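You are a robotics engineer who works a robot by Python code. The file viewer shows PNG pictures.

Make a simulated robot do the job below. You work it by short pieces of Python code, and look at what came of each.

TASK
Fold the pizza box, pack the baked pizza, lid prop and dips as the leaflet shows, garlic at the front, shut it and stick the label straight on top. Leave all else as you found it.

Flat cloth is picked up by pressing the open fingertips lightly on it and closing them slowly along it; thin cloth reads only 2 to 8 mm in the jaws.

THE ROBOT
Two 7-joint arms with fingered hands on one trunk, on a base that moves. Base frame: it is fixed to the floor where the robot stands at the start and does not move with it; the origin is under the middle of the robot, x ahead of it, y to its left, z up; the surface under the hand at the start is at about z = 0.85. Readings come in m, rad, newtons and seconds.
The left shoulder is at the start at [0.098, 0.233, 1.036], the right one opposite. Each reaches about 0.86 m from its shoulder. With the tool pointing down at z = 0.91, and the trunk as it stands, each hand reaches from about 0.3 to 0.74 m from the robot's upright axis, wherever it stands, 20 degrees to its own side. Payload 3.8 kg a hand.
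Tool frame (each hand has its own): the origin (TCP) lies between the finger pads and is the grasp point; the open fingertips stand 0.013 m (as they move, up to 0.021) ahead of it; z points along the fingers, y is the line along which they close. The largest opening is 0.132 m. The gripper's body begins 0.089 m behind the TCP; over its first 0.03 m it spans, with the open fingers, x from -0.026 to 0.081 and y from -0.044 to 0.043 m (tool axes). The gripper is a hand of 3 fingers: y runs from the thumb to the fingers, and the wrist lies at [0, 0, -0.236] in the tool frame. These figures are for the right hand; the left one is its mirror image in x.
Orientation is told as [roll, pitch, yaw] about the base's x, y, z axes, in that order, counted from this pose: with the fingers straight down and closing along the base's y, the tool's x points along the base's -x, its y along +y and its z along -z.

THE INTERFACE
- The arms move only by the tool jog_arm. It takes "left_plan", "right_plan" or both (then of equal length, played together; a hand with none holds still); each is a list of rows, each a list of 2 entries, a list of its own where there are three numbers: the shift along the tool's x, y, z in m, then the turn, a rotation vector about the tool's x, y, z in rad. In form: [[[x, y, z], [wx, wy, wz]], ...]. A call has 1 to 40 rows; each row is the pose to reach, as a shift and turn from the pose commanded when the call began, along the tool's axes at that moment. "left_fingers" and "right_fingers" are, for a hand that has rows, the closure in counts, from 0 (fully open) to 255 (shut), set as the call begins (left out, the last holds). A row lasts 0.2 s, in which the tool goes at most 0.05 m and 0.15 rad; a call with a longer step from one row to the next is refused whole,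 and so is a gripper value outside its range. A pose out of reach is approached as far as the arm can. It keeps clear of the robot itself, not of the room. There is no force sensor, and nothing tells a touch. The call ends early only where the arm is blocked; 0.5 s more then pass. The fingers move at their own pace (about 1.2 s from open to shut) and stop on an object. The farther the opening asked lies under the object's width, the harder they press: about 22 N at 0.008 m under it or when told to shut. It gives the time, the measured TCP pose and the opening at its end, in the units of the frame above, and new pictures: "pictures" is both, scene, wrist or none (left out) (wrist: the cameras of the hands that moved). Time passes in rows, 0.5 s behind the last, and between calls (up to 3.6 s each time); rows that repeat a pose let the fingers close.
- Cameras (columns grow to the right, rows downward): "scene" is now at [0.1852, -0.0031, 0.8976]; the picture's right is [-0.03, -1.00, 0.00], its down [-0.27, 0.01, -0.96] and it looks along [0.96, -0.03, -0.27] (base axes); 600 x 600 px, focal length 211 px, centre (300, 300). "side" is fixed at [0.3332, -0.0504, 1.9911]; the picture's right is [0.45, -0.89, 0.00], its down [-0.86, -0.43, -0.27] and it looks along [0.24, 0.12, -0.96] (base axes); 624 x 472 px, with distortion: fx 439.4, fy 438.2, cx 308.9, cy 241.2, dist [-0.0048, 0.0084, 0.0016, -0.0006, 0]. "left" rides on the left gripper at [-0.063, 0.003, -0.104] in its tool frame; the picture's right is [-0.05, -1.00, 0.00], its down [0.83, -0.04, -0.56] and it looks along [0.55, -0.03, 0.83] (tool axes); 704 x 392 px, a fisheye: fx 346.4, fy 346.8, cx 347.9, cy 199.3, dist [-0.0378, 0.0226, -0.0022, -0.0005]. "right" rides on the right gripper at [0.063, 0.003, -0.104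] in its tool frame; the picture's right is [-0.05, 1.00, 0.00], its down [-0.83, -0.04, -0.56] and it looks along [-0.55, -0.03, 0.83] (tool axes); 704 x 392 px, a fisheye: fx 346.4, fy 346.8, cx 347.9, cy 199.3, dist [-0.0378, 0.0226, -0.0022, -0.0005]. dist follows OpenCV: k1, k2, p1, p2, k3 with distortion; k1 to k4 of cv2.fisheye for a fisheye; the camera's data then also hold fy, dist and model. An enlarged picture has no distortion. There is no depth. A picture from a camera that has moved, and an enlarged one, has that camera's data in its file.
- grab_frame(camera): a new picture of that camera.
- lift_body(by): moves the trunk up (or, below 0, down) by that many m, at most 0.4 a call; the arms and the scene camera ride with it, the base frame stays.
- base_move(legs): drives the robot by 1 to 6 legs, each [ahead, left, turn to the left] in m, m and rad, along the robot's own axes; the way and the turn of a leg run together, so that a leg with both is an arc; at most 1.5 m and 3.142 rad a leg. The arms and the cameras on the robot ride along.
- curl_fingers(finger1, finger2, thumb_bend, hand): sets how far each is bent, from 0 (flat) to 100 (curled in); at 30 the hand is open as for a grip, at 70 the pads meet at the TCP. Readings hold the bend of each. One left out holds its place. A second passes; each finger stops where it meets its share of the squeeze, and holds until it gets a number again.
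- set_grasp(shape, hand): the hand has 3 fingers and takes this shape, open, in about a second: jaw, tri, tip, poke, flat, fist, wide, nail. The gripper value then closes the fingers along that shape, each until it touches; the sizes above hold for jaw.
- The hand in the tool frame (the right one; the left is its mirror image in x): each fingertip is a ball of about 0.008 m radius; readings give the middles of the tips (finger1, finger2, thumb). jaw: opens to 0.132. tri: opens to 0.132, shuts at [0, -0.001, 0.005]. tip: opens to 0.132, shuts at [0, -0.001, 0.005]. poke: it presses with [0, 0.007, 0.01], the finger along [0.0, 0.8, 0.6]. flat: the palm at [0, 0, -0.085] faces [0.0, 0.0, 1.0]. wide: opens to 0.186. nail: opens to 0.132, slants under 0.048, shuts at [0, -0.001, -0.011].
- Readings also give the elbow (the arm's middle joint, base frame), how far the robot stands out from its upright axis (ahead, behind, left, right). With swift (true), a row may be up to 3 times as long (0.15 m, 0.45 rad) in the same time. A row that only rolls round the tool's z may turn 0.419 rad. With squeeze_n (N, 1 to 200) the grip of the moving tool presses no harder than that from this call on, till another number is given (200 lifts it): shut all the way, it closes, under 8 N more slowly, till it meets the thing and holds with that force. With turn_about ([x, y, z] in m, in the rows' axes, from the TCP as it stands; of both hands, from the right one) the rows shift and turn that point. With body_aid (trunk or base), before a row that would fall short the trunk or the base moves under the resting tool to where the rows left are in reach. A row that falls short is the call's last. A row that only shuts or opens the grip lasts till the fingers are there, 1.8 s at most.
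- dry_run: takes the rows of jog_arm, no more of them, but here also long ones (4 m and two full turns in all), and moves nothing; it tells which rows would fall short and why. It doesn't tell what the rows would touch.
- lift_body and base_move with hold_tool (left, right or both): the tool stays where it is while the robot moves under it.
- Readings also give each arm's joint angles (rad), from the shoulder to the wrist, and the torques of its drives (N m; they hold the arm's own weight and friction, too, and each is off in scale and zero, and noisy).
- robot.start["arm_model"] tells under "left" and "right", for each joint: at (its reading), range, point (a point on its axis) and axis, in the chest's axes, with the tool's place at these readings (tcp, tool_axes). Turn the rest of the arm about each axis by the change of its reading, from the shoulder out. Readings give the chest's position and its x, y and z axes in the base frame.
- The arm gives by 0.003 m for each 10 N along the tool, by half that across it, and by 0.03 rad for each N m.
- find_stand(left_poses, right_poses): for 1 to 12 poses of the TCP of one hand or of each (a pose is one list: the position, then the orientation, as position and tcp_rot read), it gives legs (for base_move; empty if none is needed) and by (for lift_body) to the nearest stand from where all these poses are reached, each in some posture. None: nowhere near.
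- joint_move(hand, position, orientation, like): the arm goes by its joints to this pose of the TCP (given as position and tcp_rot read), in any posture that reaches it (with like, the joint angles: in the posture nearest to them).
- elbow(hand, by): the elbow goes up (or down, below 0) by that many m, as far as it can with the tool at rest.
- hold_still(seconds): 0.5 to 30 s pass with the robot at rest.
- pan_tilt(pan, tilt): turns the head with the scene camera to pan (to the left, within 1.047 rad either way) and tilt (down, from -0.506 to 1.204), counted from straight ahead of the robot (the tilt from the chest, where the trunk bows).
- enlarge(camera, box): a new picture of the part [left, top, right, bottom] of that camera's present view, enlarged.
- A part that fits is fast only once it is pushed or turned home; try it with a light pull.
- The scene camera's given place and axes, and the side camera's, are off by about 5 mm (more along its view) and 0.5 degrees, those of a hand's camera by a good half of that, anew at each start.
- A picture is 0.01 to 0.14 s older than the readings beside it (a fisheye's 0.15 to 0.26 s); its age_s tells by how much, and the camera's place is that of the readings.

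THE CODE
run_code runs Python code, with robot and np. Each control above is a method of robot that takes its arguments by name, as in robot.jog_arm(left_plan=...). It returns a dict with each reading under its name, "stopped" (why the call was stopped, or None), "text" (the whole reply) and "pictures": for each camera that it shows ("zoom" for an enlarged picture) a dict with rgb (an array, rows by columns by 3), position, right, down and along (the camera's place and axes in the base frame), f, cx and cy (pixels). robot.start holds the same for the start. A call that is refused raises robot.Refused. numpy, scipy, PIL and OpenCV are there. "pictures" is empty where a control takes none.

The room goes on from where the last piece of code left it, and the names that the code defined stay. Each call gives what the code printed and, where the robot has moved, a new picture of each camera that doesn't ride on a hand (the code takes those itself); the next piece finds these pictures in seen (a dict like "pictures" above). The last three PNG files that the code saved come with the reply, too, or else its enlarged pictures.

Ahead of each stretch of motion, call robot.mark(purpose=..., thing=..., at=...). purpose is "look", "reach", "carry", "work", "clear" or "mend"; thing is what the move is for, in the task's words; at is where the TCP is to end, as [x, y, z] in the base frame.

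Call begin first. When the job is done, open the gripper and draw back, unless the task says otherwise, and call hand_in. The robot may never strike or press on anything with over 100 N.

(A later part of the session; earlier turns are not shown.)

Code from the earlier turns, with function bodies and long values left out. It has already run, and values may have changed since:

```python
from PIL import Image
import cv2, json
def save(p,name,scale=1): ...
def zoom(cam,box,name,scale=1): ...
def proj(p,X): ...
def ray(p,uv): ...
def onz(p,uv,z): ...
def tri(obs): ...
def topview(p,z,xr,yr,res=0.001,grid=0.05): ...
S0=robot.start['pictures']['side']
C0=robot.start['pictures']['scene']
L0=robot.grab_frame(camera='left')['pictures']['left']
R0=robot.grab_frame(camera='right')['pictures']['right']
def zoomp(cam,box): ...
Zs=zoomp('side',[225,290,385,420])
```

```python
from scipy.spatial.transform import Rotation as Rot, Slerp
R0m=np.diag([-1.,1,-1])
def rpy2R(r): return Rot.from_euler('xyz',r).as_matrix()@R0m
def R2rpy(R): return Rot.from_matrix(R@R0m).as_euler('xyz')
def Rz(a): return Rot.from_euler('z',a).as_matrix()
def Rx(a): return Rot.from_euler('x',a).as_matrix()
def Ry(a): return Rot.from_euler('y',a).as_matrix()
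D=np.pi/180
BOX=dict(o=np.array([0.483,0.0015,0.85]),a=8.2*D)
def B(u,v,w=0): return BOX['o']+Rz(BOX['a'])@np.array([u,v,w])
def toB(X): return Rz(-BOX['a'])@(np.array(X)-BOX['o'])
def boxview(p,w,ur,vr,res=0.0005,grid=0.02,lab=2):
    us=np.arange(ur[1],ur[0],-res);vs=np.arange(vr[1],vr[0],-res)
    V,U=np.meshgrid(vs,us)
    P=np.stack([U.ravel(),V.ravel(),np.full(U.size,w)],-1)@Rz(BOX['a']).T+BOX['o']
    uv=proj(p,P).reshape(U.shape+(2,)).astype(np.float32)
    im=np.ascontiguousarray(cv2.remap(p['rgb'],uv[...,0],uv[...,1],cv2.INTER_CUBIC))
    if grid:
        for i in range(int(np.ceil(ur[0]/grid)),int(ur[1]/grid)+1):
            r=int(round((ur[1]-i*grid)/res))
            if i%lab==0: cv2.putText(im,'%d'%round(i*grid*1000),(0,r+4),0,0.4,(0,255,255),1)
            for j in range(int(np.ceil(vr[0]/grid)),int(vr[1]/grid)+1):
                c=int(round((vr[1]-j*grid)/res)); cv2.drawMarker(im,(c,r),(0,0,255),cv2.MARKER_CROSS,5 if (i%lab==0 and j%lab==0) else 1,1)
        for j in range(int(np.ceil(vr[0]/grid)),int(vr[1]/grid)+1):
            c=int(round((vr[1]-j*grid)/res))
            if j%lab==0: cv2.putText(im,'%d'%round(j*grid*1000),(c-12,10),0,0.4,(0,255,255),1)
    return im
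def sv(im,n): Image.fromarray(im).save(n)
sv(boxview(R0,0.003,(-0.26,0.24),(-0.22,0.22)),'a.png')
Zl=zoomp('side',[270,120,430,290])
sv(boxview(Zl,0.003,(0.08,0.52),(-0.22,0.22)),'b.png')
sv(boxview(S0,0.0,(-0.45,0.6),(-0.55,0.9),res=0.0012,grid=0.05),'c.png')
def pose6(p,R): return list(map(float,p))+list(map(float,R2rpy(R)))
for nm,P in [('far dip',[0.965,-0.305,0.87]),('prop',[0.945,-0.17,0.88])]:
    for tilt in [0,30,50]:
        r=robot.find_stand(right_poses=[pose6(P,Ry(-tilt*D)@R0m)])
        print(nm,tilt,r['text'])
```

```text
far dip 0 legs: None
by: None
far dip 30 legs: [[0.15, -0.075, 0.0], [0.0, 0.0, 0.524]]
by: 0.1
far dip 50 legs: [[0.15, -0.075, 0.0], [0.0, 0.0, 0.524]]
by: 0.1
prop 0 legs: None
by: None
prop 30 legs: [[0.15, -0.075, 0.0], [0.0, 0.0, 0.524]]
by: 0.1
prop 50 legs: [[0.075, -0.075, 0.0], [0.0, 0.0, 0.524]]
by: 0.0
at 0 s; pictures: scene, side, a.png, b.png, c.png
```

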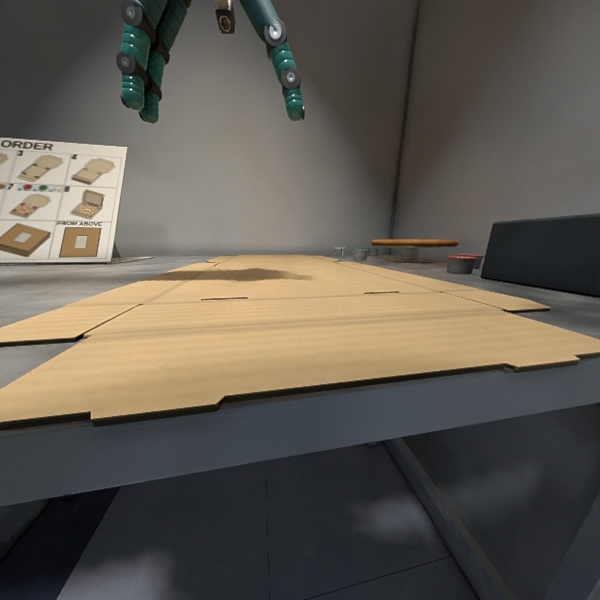

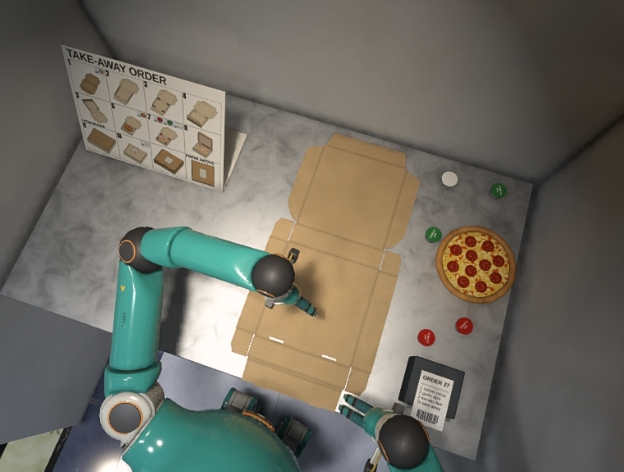

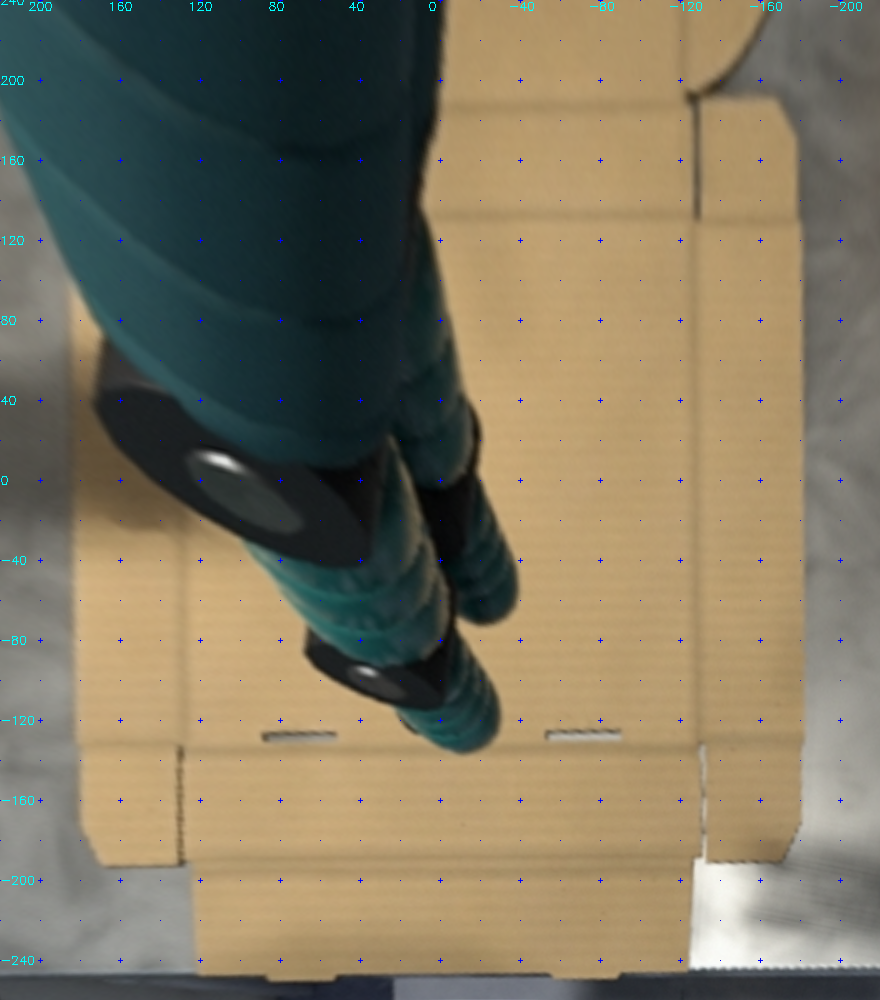

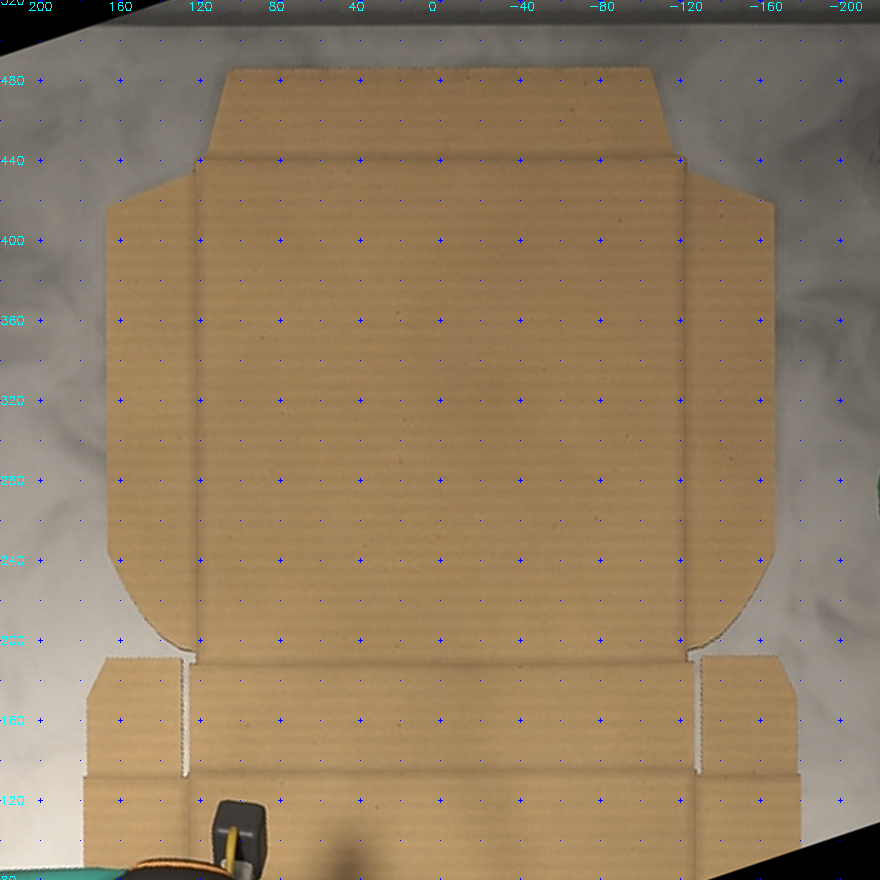

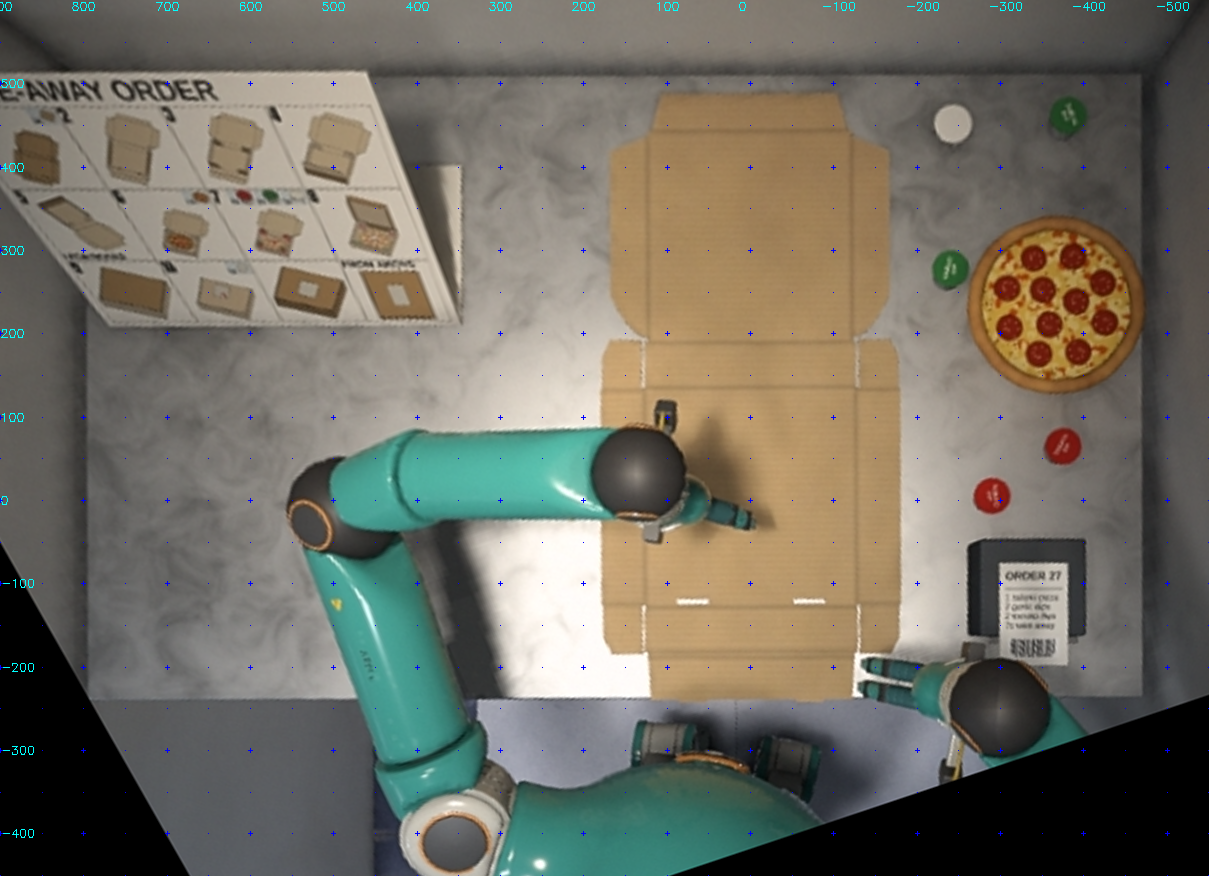

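```python
ST=robot.start
CMD={h:(np.array(ST[h+'_position'],float),rpy2R(ST[h+'_tcp_rot'])) for h in ['left','right']}
def meas(h): return np.array(ST[h+'_position'],float),rpy2R(ST[h+'_tcp_rot'])
def sync(*hs):
    for h in (hs or ['left','right']): CMD[h]=meas(h)
def upd(r):
    global ST
    if 'left_position' in r or 'right_position' in r:
        d=dict(ST); d.update(r); ST=d
    return r
def RB(): return Rz(BOX['a'])
def ori(yaw=0,tu=0,tv=0):
    # yaw about own vertical (deg), then fingers tilted toward +u by tu and toward +v by tv (deg), box axes
    return RB()@Rx(tv*D)@Ry(-tu*D)@Rz(yaw*D)@R0m
def rows_of(h,poses):
    p0,Rc=CMD[h]
    return [[list(map(float,Rc.T@(p-p0))),list(map(float,Rot.from_matrix(Rc.T@R).as_rotvec()))] for p,R in poses]
def show(hs=('left','right')):
    for h in hs:
        p,R=meas(h);pc,Rc=CMD[h]
        print(h,'B',np.round(toB(p)*1000,1),'err',np.round(Rz(-BOX['a'])@(p-pc)*1000,1),'roterr',np.round(Rz(-BOX['a'])@Rot.from_matrix(R@Rc.T).as_rotvec()/D,1),'w',ST[h+'_gripper_width'],'elb',np.round(toB(ST[h+'_elbow'])*1000),'q',np.round(ST[h+'_joint angles'],2))
        print('    tips(B)',[list(np.round(toB(p+R@np.array(t))*1000,1)) for t in ST[h+'_fingertips']],'tq',ST[h+'_joint torques'])
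np.set_printoptions(legacy='1.25',suppress=True,linewidth=200)
# room corner
d1=ray(C0,(404,140));a=onz(S0,(533,181),0.85);b=onz(S0,(624,120),0.85)
print('table corner',toB(a),toB(b))
zoom('side',[480,100,624,230],'a.png')
zoom('scene',[330,300,600,600],'b.png')
r=robot.dry_run(right_plan=rows_of('right',[(B(0,-0.195,0.015),ori(0))]),left_plan=rows_of('left',[(B(0,0.035,0.015),ori(0))]))
print(r)
show()
```

```text
table corner [ 0.52005157 -0.46866255 -0.        ] [ 0.79859125 -0.68578681 -0.        ]
{'stopped': None, 'text': 'every row is in reach\nleft fingertips at the last pose, as now bent (base frame): [[0.48, 0.11, 0.861], [0.457, 0.107, 0.861], [0.49, -0.039, 0.862]]\nright fingertips at the last pose, as now bent (base frame): [[0.49, -0.12, 0.86], [0.513, -0.117, 0.86], [0.523, -0.266, 0.861]]', 'every row is in reach': '', 'left fingertips at the last pose, as now bent (base frame)': [[0.48, 0.11, 0.861], [0.457, 0.107, 0.861], [0.49, -0.039, 0.862]], 'right fingertips at the last pose, as now bent (base frame)': [[0.49, -0.12, 0.86], [0.513, -0.117, 0.86], [0.523, -0.266, 0.861]], 'pictures': {}}
left B [-39.9  73.7 177.7] err [0. 0. 0.] roterr [0. 0. 0.] w 0.1318 elb [-53. 347. 299.] q [ 2.35  0.95 -1.03  1.77 -1.14  1.92 -0.1 ]
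    tips(B) [[-17.5, 145.5, 172.7], [-40.9, 149.3, 172.5], [-50.2, -0.3, 173.3]] tq [15.41, 2.6, 4.03, 0.48, -0.35, 0.02, -0.23]
right B [-215.6 -194.5  205.9] err [0. 0. 0.] roterr [0. 0. 0.] w 0.1322 elb [-446. -384.  415.] q [ 0.79  2.48  0.43  2.13 -0.5   1.57  2.45]
    tips(B) [[-216.6, -119.0, 201.2], [-192.8, -123.0, 200.3], [-226.7, -269.0, 202.0]] tq [3.11, 5.4, 3.2, -4.33, 0.01, 0.0, 0.03]
at 0 s; pictures: scene, side, a.png, b.png
```

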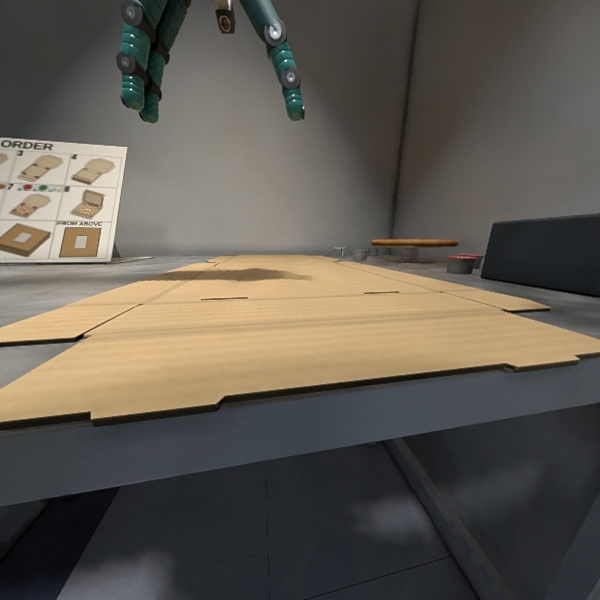

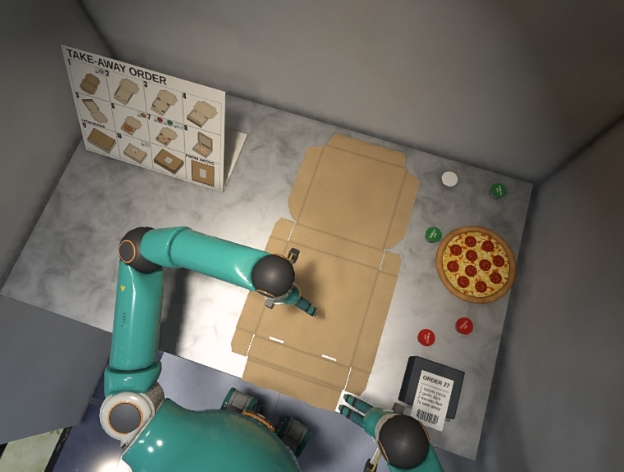

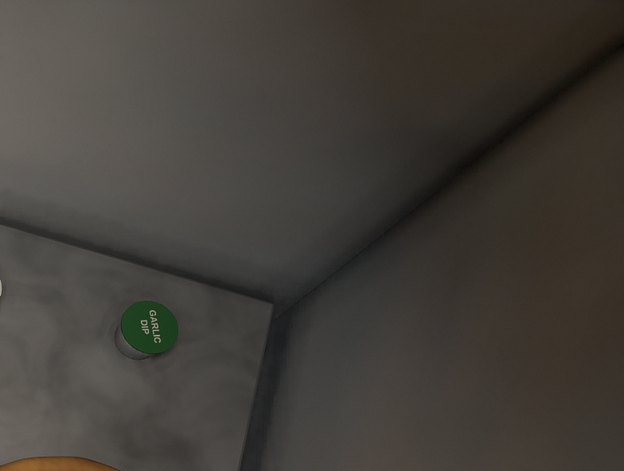

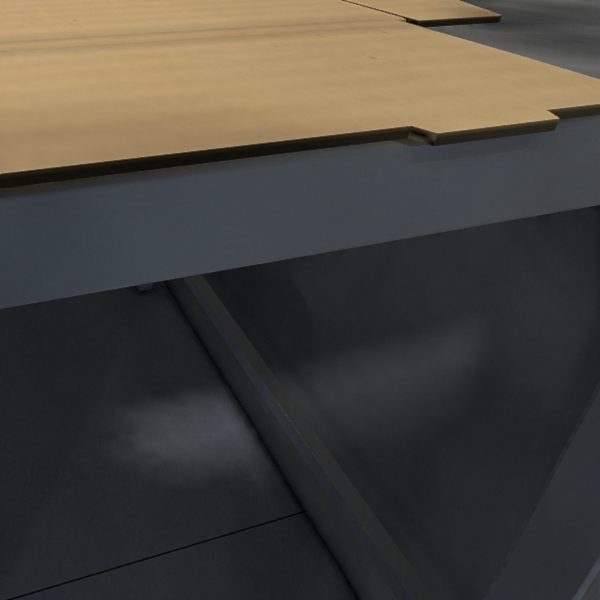

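```python
def h2(p,uv):
    return toB(p['position'])[:2],(Rz(-BOX['a'])@ray(p,uv))[:2]
(a1,d1),(a2,d2)=h2(S0,(624,118)),h2(C0,(404,140))
t=np.linalg.solve(np.stack([d1,-d2],1),a2-a1);print('room corner',a1+t[0]*d1)
print('skirting',toB(onz(C0,(330+305*0.5,300+512*0.5),0.0)),toB(onz(C0,(330+170*0.5,300+290*0.5),0.0)))
# table height through the scene camera: slot ends
for uv,(u,v) in [((320+228/5.333,165+684/5.333),(-0.128,-0.052)),((320+428/5.333,165+678/5.333),(-0.128,-0.089))]:
    d=ray(C0,uv);P=B(u,v);t=np.linalg.norm((P-C0['position'])[:2])/np.linalg.norm(d[:2]);print(C0['position']+t*d,P)
AM=robot.start['arm_model']
def chest():
    return np.array(ST['chest position']),np.array(ST['chest axes']).T
def fk(h,q,ch=None):
    m=AM[h];R=np.eye(3);t=np.zeros(3);pts=[];axs=[]
    for i in range(7):
        p=np.array(m['point'][i]);a=np.array(m['axis'][i]);a=a/np.linalg.norm(a)
        pts.append(R@p+t);axs.append(R@a)
        Ri=Rot.from_rotvec(a*(q[i]-m['at'][i])).as_matrix()
        t=R@(p-Ri@p)+t;R=R@Ri
    c,C=ch or chest()
    return c+C@(R@np.array(m['tcp'])+t),C@R@np.array(m['tool_axes']).T,np.array(pts)@C.T+c,np.array(axs)@C.T
def ik(h,p,R,q0,ch=None,it=60):
    q=np.array(q0,float);rg=np.array(AM[h]['range'])
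    for k in range(it):
        pp,RR,pts,axs=fk(h,q,ch)
        e=np.r_[p-pp,0.3*Rot.from_matrix(R@RR.T).as_rotvec()]
        if np.linalg.norm(e)<2e-4: break
        J=np.r_[np.cross(axs,pp-pts).T,0.3*axs.T]
        act=np.ones(7)
        for _ in range(3):
            Ja=J*act
            dq=Ja.T@np.linalg.solve(Ja@Ja.T+1e-4*np.eye(6),e)
            bad=((q<=rg[:,0]+0.03)&(dq<0))|((q>=rg[:,1]-0.03)&(dq>0))
            if not bad.any(): break
            act[bad]=0
        dq*=min(1,0.2/np.abs(dq).max()) if np.abs(dq).max()>0 else 0
        q=np.clip(q+dq,rg[:,0]+0.03,rg[:,1]-0.03)
    return q,np.linalg.norm(e),pts
def predict(h,poses,q0=None,ch=None,verbose=True):
    q=np.array(ST[h+'_joint angles'] if q0 is None else q0);out=[]
    for p,R in poses:
        q,e,pts=ik(h,p,R,q,ch);out.append((q,e,toB(pts[3]),toB(pts[5])))
    if verbose:
        print(h,'maxerr %.4f'%max(o[1] for o in out),'elbow v range',round(min(o[2][1] for o in out),3),round(max(o[2][1] for o in out),3),'end elbow',np.round(out[-1][2],3),'q',np.round(q,2))
    return out
print(fk('left',ST['left_joint angles'])[0],fk('right',ST['right_joint angles'])[0])
from scipy.interpolate import PchipInterpolator
def path(h,wps,step=0.03,rstep=0.13,n=None,ease=True,start=None):
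    """smooth path from the commanded pose through wps [(p,R)]"""
    W=[start or CMD[h]]+list(wps)
    seg=[max(np.linalg.norm(W[i+1][0]-W[i][0])/step,Rot.from_matrix(W[i+1][1]@W[i][1].T).magnitude()/rstep,1e-3) for i in range(len(W)-1)]
    s=np.r_[0,np.cumsum(seg)]
    P=PchipInterpolator(s,np.array([w[0] for w in W]));S=Slerp(s,Rot.from_matrix(np.array([w[1] for w in W])))
    N=n or max(1,int(np.ceil(s[-1]*(1.15 if ease else 1))))
    while True:
        t=np.arange(1,N+1)/N
        if ease: t=t-0.4*np.sin(2*np.pi*t)/(2*np.pi)*0.5
        t=np.clip(t*s[-1],0,s[-1])
        out=[(P(x),S(x).as_matrix()) for x in t]
        A=[W[0]]+out
        if all(np.linalg.norm(A[i+1][0]-A[i][0])<0.049 and Rot.from_matrix(A[i+1][1]@A[i][1].T).magnitude()<0.148 for i in range(N)): return out
        N+=1
def pad(P,n): return list(P)+[P[-1]]*(n-len(P))
def go(left=None,right=None,lf=None,rf=None,quiet=False,**kw):
    n=max(len(left or []),len(right or []))
    pl={}
    if left: pl['left']=pad(left,n)
    if right: pl['right']=pad(right,n)
    for i in range(0,n,40):
        a={h+'_plan':rows_of(h,P[i:i+40]) for h,P in pl.items()}
        if i==0:
            if lf is not None: a['left_fingers']=int(lf)
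            if rf is not None: a['right_fingers']=int(rf)
        r=upd(robot.jog_arm(**a,**kw))
        if r['stopped']:
            print('STOPPED',r['stopped']);print(r['text'][:600]);sync(*pl.keys());break
        for h,P in pl.items(): CMD[h]=P[i:i+40][-1]
    if not quiet: show(tuple(pl.keys()))
    return r
def dry(left=None,right=None):
    a={}
    n=max(len(left or []),len(right or []))
    idx=np.unique(np.linspace(0,n-1,min(n,40)).round().astype(int))
    if left: a['left_plan']=rows_of('left',[pad(left,n)[i] for i in idx])
    if right: a['right_plan']=rows_of('right',[pad(right,n)[i] for i in idx])
    r=robot.dry_run(**a);t='\n'.join(l for l in r['text'].split('\n') if 'fingertips' not in l);print('dry:',t);return r
def mark(purpose,thing,at): robot.mark(purpose=purpose,thing=thing,at=[float(x) for x in at])
def grab(c): return robot.grab_frame(camera=c)['pictures'][c]
def zoomat(cam,P,half,name=None,scale=1.4):
    p=grab(cam);u,v=proj(p,P)[0];H,W=p['rgb'].shape[:2]
    hx=half;hy=half*H/W
    u=np.clip(u,hx,W-hx);v=np.clip(v,hy,H-hy)
    z=zoomp(cam,[int(u-hx),int(v-hy),int(u+hx),int(v+hy)])
    if name: save(z,name,scale)
    return z
PR=path('right',[(B(-0.08,-0.197,0.14),ori(0)),(B(0,-0.197,0.04),ori(0))]);predict('right',PR)
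PL=path('left',[(B(0,0.035,0.03),ori(0))]);predict('left',PL)
predict('right',PR+path('right',[(B(0,-0.11,0.04),ori(0))],start=PR[-1]));
```

```text
room corner [ 0.51997567 -0.49044875]
skirting [ 0.0016567  -0.56327356 -0.85      ] [ 0.35150286 -0.61048937 -0.85      ]
[ 0.36503125 -0.06452695  0.85315254] [ 0.36372535 -0.06822487  0.85      ]
[ 0.37090594 -0.1013297   0.8524973 ] [ 0.36900262 -0.10484659  0.85      ]
[0.43438219 0.06655027 1.02827893] [ 0.29855684 -0.22315509  1.05544225]
right maxerr 0.0075 elbow v range -0.397 -0.368 end elbow [-0.232 -0.397  0.267] q [-0.74  2.54  1.47  1.66 -1.21  1.48  2.35]
left maxerr 0.0000 elbow v range 0.33 0.349 end elbow [-0.03   0.33   0.226] q [ 2.12  0.85 -1.2   1.78 -1.41  1.69 -0.  ]
right maxerr 0.0721 elbow v range -0.397 -0.368 end elbow [-0.233 -0.395  0.275] q [-0.69  2.54  1.47  1.77 -1.21  1.38  2.57]
at 0 s; pictures: none, as the robot has not moved
```

```python
mark('reach','pizza box',ST['right_position']+np.array([0,0,0.15]))
r=upd(robot.lift_body(by=0.15));print(r['text']);sync()
```

```text
time: 2.4
left_position: [0.4362, 0.0695, 1.1775]
left_tcp_rot: [-0.001, 0.002, 0.001]
left_gripper_width: 0.1318
left_shape: jaw
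left_bend: [30.0, 30.0, 30.0]
left_fingertips: [[-0.0118, 0.0742, 0.0049], [0.0119, 0.0746, 0.0051], [-0.0004, -0.0748, 0.0045]]
left_joint angles: [1.89, 0.768, -0.974, 1.538, -1.295, 1.96, -0.293]
left_joint torques: [17.09, 4.46, 3.84, 1.82, -0.42, 0.04, -0.25]
left_elbow: [0.3334, 0.3223, 1.2918]
right_position: [0.3, -0.2221, 1.2042]
right_tcp_rot: [-0.001, 0.003, -0.001]
right_gripper_width: 0.1322
right_shape: jaw
right_bend: [30.0, 30.0, 30.0]
right_fingertips: [[0.0119, 0.0746, 0.0047], [-0.0122, 0.0741, 0.0056], [0.0003, -0.0753, 0.0039]]
right_joint angles: [0.079, 2.567, 0.567, 1.969, -0.532, 1.454, 2.278]
right_joint torques: [5.81, 3.43, 3.58, -4.08, 0.0, 0.08, 0.07]
right_elbow: [0.0649, -0.4027, 1.4523]
trunk travel left (down, up): [-0.475, 0.007]
robot x, y, heading: [0.001, -0.0003, -0.002]
stands out: [0.523, 0.28, 0.392, 0.48]
chest position: [-0.009, -0.0007, 1.1776]
chest axes: [[0.9874, 0.0, -0.158], [0.0, 1.0, 0.0], [0.158, 0.0, 0.9874]]
head pan, tilt: [-0.031, 0.272]
at 2 s; pictures: scene, side
```

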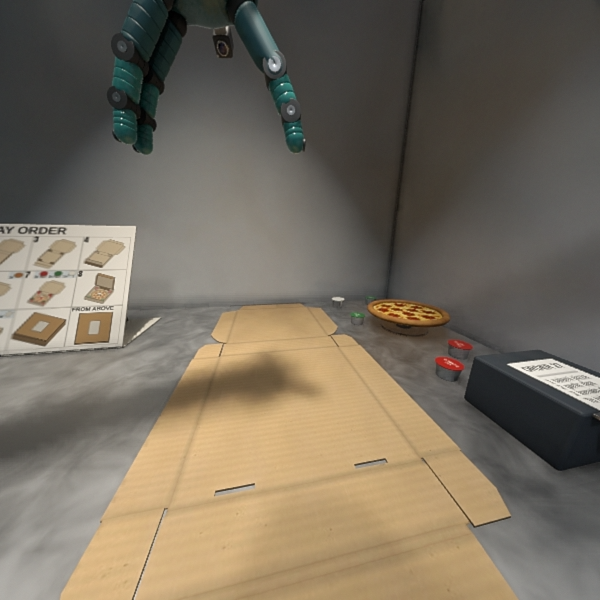

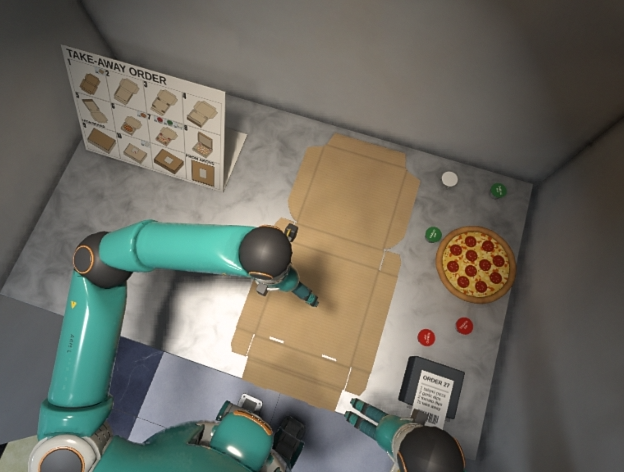

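```python
C1=seen['scene'];print({k:v for k,v in C1.items() if k!='rgb'})
R1=grab('right');save(R1,'a.png',1.5)
def chest_at(u,v,th,lift=None):
    # chest for robot origin at box-frame (u,v), heading th (deg, rel. box)
    c,C=chest();x,y,hd=ST['robot x, y, heading']
    cl=Rz(-hd)@(c-np.array([x,y,0]));Cl=Rz(-hd)@C
    P=B(u,v);a=BOX['a']+th*D
    return np.array([P[0],P[1],0])+Rz(a)@cl,Rz(a)@Cl
def mirror(q): return np.array(q)*np.array([1,1,-1,1,-1,1,-1])
print(toB([0,0,0.85]))
for (u,v,th) in [(-0.478,0.067,-8.2),(-0.478,0.13,0),(-0.478,0.10,10),(-0.478,0.15,0)]:
    ch=chest_at(u,v,th)
    print('stand',u,v,th)
    for seed in [[1.0,0.5,0.8,1.4,1.0,1.5,-2.5],[1.0,0.5,0.8,1.4,1.0,1.5,2.5],[1.4,0.8,1,1.4,1.2,1.6,2.9]]:
        q,e,pts=ik('right',B(-0.02,-0.197,0.10),ori(0),seed,ch)
        q0=np.array(ST['right_joint angles'])
        E=np.array([toB(fk('right',q0+(q-q0)*t,ch)[2][3]) for t in np.linspace(0,1,21)])
        T=np.array([toB(fk('right',q0+(q-q0)*t,ch)[0]) for t in np.linspace(0,1,21)])
        print(np.round(q,2),round(e,4),'elbow',np.round(toB(pts[3]),3),'min v',E[:,1].min().round(3),'tcp range',T.min(0).round(2),T.max(0).round(2))
```

```text
{'position': array([ 0.2062, -0.003 ,  1.0806]), 'right': array([-0.0316, -0.9995,  0.    ]), 'down': array([-0.2697,  0.0085, -0.9629]), 'along': array([ 0.9624, -0.0304, -0.2699]), 'f': 210.6, 'cx': 300.0, 'cy': 300.0, 'age_s': 0.034}
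[-0.47827586  0.06740511  0.        ]
stand -0.478 0.067 -8.2
[ 2.33 -0.27  2.54  1.66  1.28  1.19  0.68] 0.0001 elbow [-0.219  0.002  0.439] min v -0.495 tcp range [-0.72 -0.55  0.08] [-0.02 -0.1   0.62]
[ 1.54 -0.37  1.28  1.48  1.95  1.98  0.75] 0.0376 elbow [-0.199 -0.04   0.245] min v -0.498 tcp range [-0.55 -0.59  0.1 ] [ 0.01 -0.15  0.6 ]
[ 1.19  0.84 -0.72  1.66 -1.83  1.88  2.35] 0.0 elbow [-0.243 -0.378  0.254] min v -0.495 tcp range [-0.21 -0.39  0.1 ] [-0.02 -0.2   0.37]
stand -0.478 0.13 0
[ 2.26 -0.02  2.45  1.78  1.26  1.12  0.48] 0.0001 elbow [-0.172  0.03   0.458] min v -0.424 tcp range [-0.68 -0.47  0.08] [-0.02 -0.01  0.61]
[ 1.47 -0.29  1.33  1.79  1.9   1.97  0.49] 0.0 elbow [-0.176  0.034  0.228] min v -0.428 tcp range [-0.51 -0.49  0.1 ] [-0.02 -0.05  0.57]
[ 0.93  1.1  -0.48  1.77 -1.8   1.89  2.27] 0.0 elbow [-0.257 -0.358  0.249] min v -0.425 tcp range [-0.18 -0.3   0.1 ] [-0.02 -0.09  0.36]
stand -0.478 0.1 10
[2.23 0.01 2.37 1.96 1.34 1.13 0.39] 0.0 elbow [-0.151  0.043  0.457] min v -0.432 tcp range [-0.6  -0.47  0.09] [-0.02 -0.    0.59]
[ 1.46 -0.24  1.4   1.98  1.83  1.98  0.41] 0.0 elbow [-0.156  0.046  0.226] min v -0.435 tcp range [-0.45 -0.47  0.1 ] [-0.02 -0.04  0.55]
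[ 0.68  1.26 -0.29  1.95 -1.72  1.85  2.42] 0.0 elbow [-0.231 -0.393  0.257] min v -0.434 tcp range [-0.14 -0.25  0.1 ] [-0.02 -0.07  0.36]
stand -0.478 0.15 0
[2.25 0.05 2.47 1.75 1.22 1.09 0.47] 0.0 elbow [-0.166  0.03   0.466] min v -0.403 tcp range [-0.69 -0.46  0.08] [-0.02  0.01  0.62]
[ 1.46 -0.24  1.34  1.77  1.9   1.98  0.46] 0.0 elbow [-0.168  0.039  0.228] min v -0.408 tcp range [-0.51 -0.47  0.1 ] [-0.02 -0.03  0.57]
[ 0.9   1.13 -0.45  1.75 -1.8   1.88  2.21] 0.0 elbow [-0.266 -0.345  0.251] min v -0.405 tcp range [-0.18 -0.29  0.1 ] [-0.02 -0.07  0.36]
at 2 s; pictures: a.png
```

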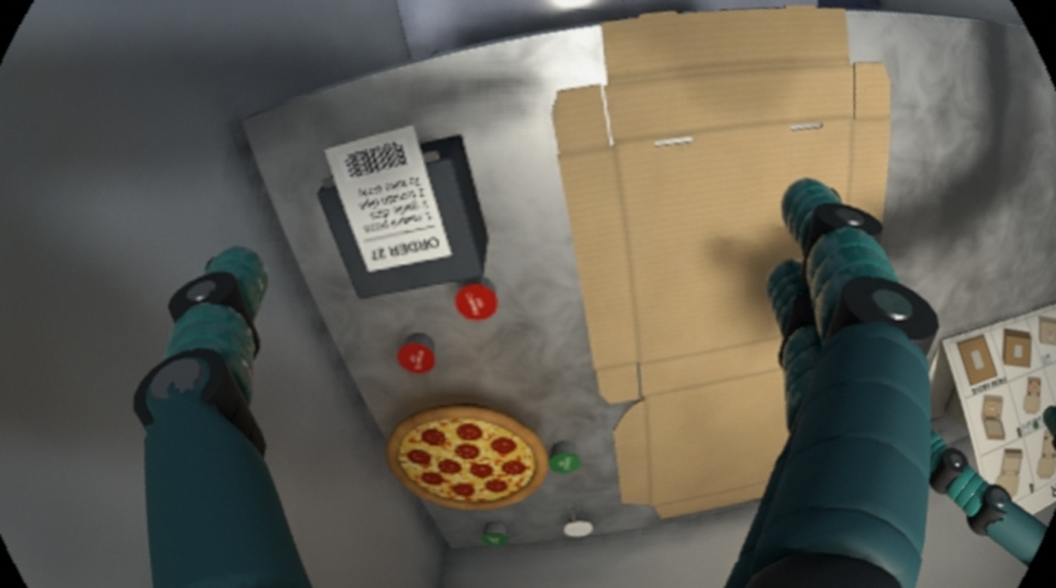

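```python
def leg_to(u,v,th):
    x,y,hd=ST['robot x, y, heading'];P=B(u,v);d=(Rz(-hd)@np.array([P[0]-x,P[1]-y,0]))[:2];t=BOX['a']+th*D-hd
    if abs(t)>1e-4:
        V=np.array([[np.sin(t),-(1-np.cos(t))],[1-np.cos(t),np.sin(t)]])/t;d=np.linalg.solve(V,d)
    return [float(d[0]),float(d[1]),float(t)]
def stand():
    x,y,hd=ST['robot x, y, heading'];print('stand',np.round(toB([x,y,0.85])[:2],3),round((hd-BOX['a'])/D,1),'out',ST['stands out'])
mark('reach','pizza box',B(-0.22,-0.07,0.354))
r=upd(robot.base_move(legs=[leg_to(-0.52,0.15,0)]));print(r['stopped']);sync();stand();show()
q,e,pts=ik('right',B(-0.02,-0.20,0.10),ori(0),[0.9,1.0,-0.5,1.75,-1.8,1.88,2.21]);print(q,e,toB(pts[3]))
q0=np.array(ST['right_joint angles'])
E=np.array([toB(fk('right',q0+(q-q0)*t)[2][3]) for t in np.linspace(0,1,11)]);T=np.array([toB(fk('right',q0+(q-q0)*t)[0]) for t in np.linspace(0,1,11)]);print(np.c_[E,T].round(3))
```

```text
None
stand [-0.52   0.153] 0.1 out [0.521, 0.28, 0.393, 0.48]
left B [-86.7 219.7 328.6] err [0. 0. 0.] roterr [0. 0. 0.] w 0.1318 elb [-197.  471.  444.] q [ 1.89  0.77 -0.97  1.54 -1.3   1.96 -0.29]
    tips(B) [[-75.0, 293.9, 323.7], [-98.7, 294.3, 323.4], [-86.3, 144.9, 324.2]] tq [16.53, 4.22, 4.08, 1.57, -0.41, -0.07, -0.23]
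right B [-222.6  -71.3  355.9] err [0. 0. 0.] roterr [0. 0. 0.] w 0.1322 elb [-460. -252.  602.] q [ 0.08  2.57  0.57  1.97 -0.53  1.45  2.28]
    tips(B) [[-234.7, 3.3, 350.9], [-210.6, 2.8, 350.1], [-222.7, -146.6, 352.2]] tq [4.79, 4.11, 3.38, -4.36, -0.04, -0.11, -0.02]
[ 1.00329165  1.04691829 -0.49934054  1.54039892 -1.86834831  1.88234175  2.10028329] 6.241055012903262e-07 [-0.28112592 -0.32011945  0.25334983]
[[-0.46  -0.253  0.601 -0.222 -0.07   0.356]
 [-0.474 -0.295  0.574 -0.199 -0.127  0.371]
 [-0.481 -0.332  0.54  -0.182 -0.182  0.372]
 [-0.479 -0.362  0.5   -0.166 -0.232  0.358]
 [-0.469 -0.385  0.457 -0.15  -0.27   0.33 ]
 [-0.451 -0.398  0.413 -0.132 -0.296  0.293]
 [-0.425 -0.402  0.371 -0.112 -0.305  0.249]
 [-0.393 -0.396  0.332 -0.089 -0.298  0.205]
 [-0.357 -0.38   0.299 -0.065 -0.277  0.163]
 [-0.319 -0.355  0.272 -0.042 -0.243  0.127]
 [-0.281 -0.32   0.253 -0.02  -0.2    0.1  ]]
at 4 s; pictures: scene, side
```

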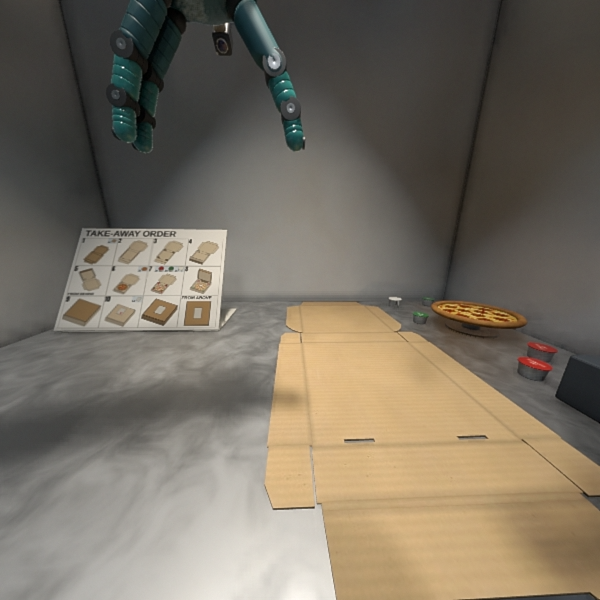

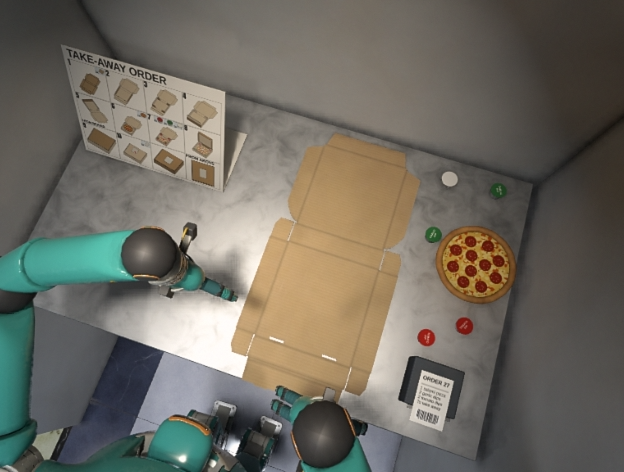

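```python
tgt=B(-0.02,-0.20,0.11)
mark('reach','pizza box right side wall',tgt)
r=upd(robot.set_grasp(shape='poke',hand='right'));print(r['right_fingertips'],r['right_bend'])
r=upd(robot.joint_move(hand='right',position=list(map(float,tgt)),orientation=list(map(float,R2rpy(ori(0)))),like=list(map(float,q))))
print(r['stopped']);CMD['right']=(tgt,ori(0));show()
R2=grab('right');save(R2,'a.png',1.5)
zoomat('scene',B(-0.02,-0.2,0.16),70,'b.png')
sv(boxview(R2,0.003,(-0.12,0.24),(-0.32,0.12)),'c.png')
```

```text
[[0.0118, 0.0169, -0.0179], [-0.0118, 0.0156, -0.0179], [0.0, 0.0267, -0.015]] [72.0, 72.0, 100.0]
None
left B [-87.  219.2 329.2] err [-0.3 -0.6  0.6] roterr [0.1 0.  0. ] w 0.1318 elb [-193.  472.  444.] q [ 1.9   0.77 -0.97  1.54 -1.3   1.96 -0.29]
    tips(B) [[-75.3, 293.4, 324.4], [-99.0, 293.7, 324.1], [-86.5, 144.4, 324.6]] tq [16.41, 4.34, 3.83, 1.35, -0.34, -0.04, -0.22]
right B [ -19.9 -199.   110.4] err [0.1 1.  0.4] roterr [ 0.2  0.1 -0. ] w 0.0 elb [-283. -326.  270.] q [ 1.05  1.09 -0.57  1.54 -1.8   1.85  2.12]
    tips(B) [[-31.6, -182.0, 130.1], [-8.6, -182.1, 130.7], [-20.4, -173.1, 127.2]] tq [13.25, 8.64, 6.32, 1.2, -0.03, -0.11, 0.06]
at 9 s; pictures: scene, side, a.png, b.png, c.png
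```

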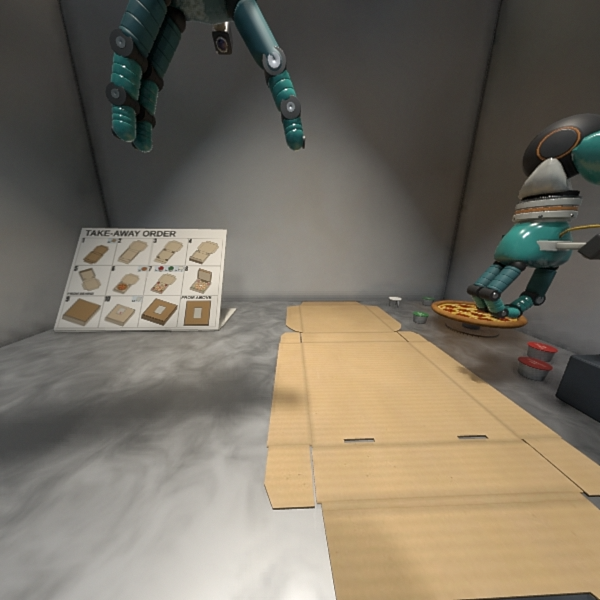

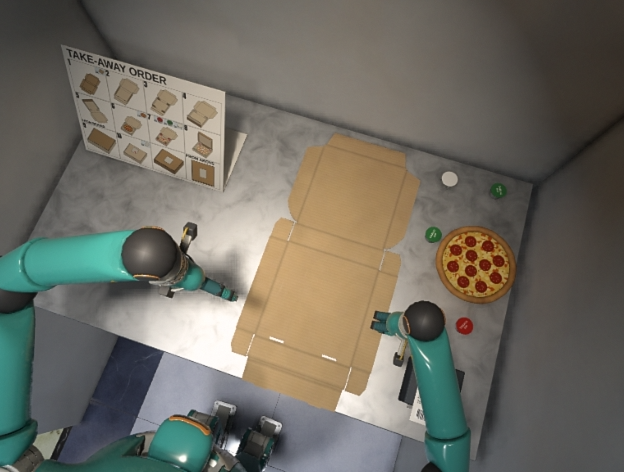

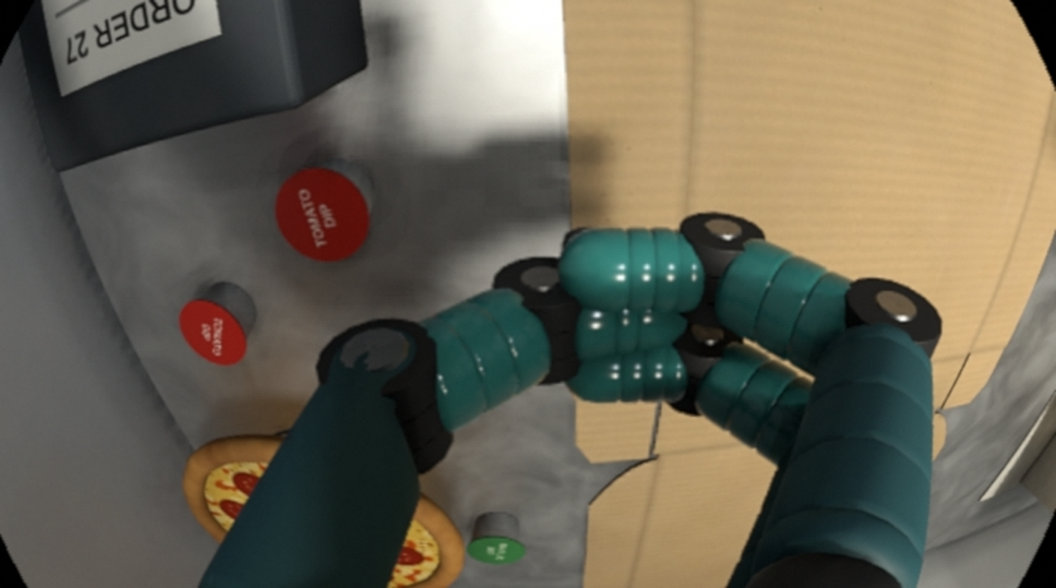

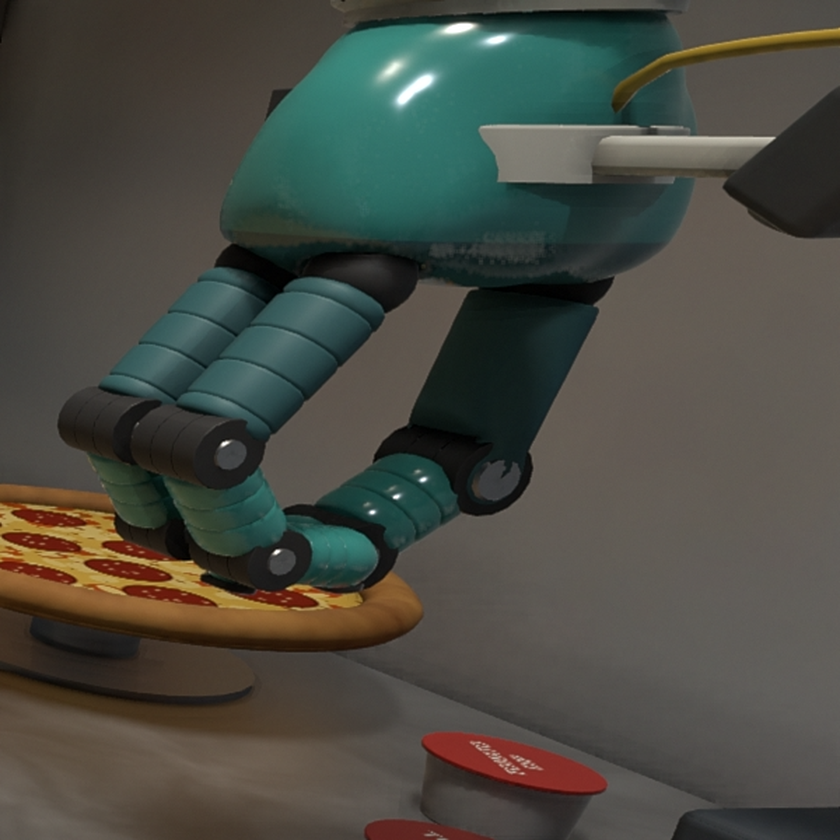

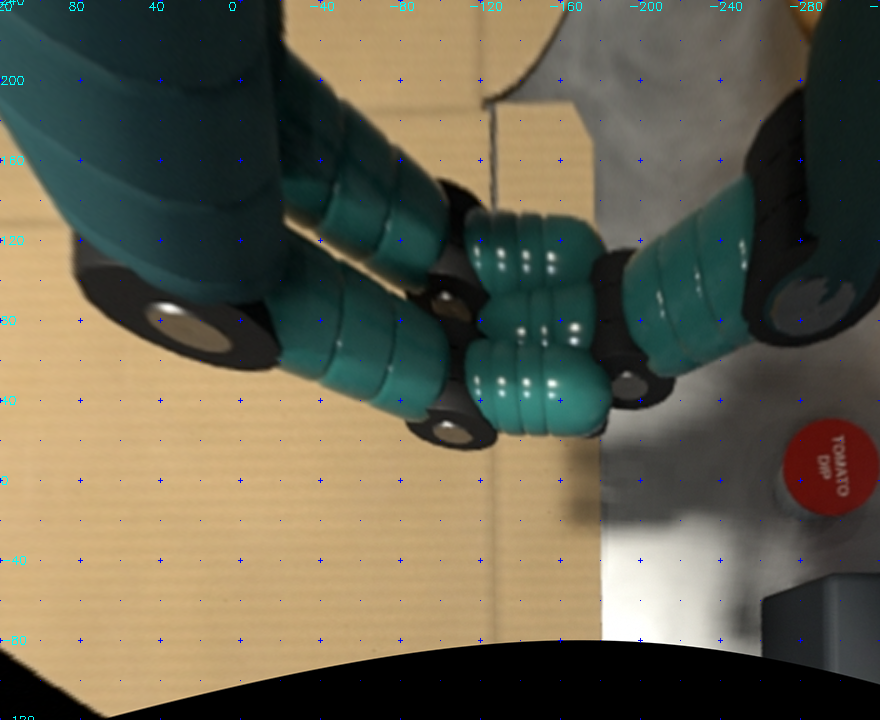

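```python
r=upd(robot.curl_fingers(finger1=30,finger2=30,thumb_bend=85,hand='right'));print(r['right_fingertips'],r['right_bend'])
R3=grab('right');save(R3,'a.png',1.5)
Z3=zoomat('scene',B(-0.02,-0.2,0.14),50,'b.png')
Z4=zoomat('right',B(-0.02,-0.2,0.11),110,'c.png')
```

```text
[[0.0117, 0.0133, -0.016], [-0.0123, 0.0127, -0.0158], [0.0, 0.0203, -0.0176]] [74.0, 74.0, 95.0]
at 10 s; pictures: scene, side, a.png, b.png, c.png
```

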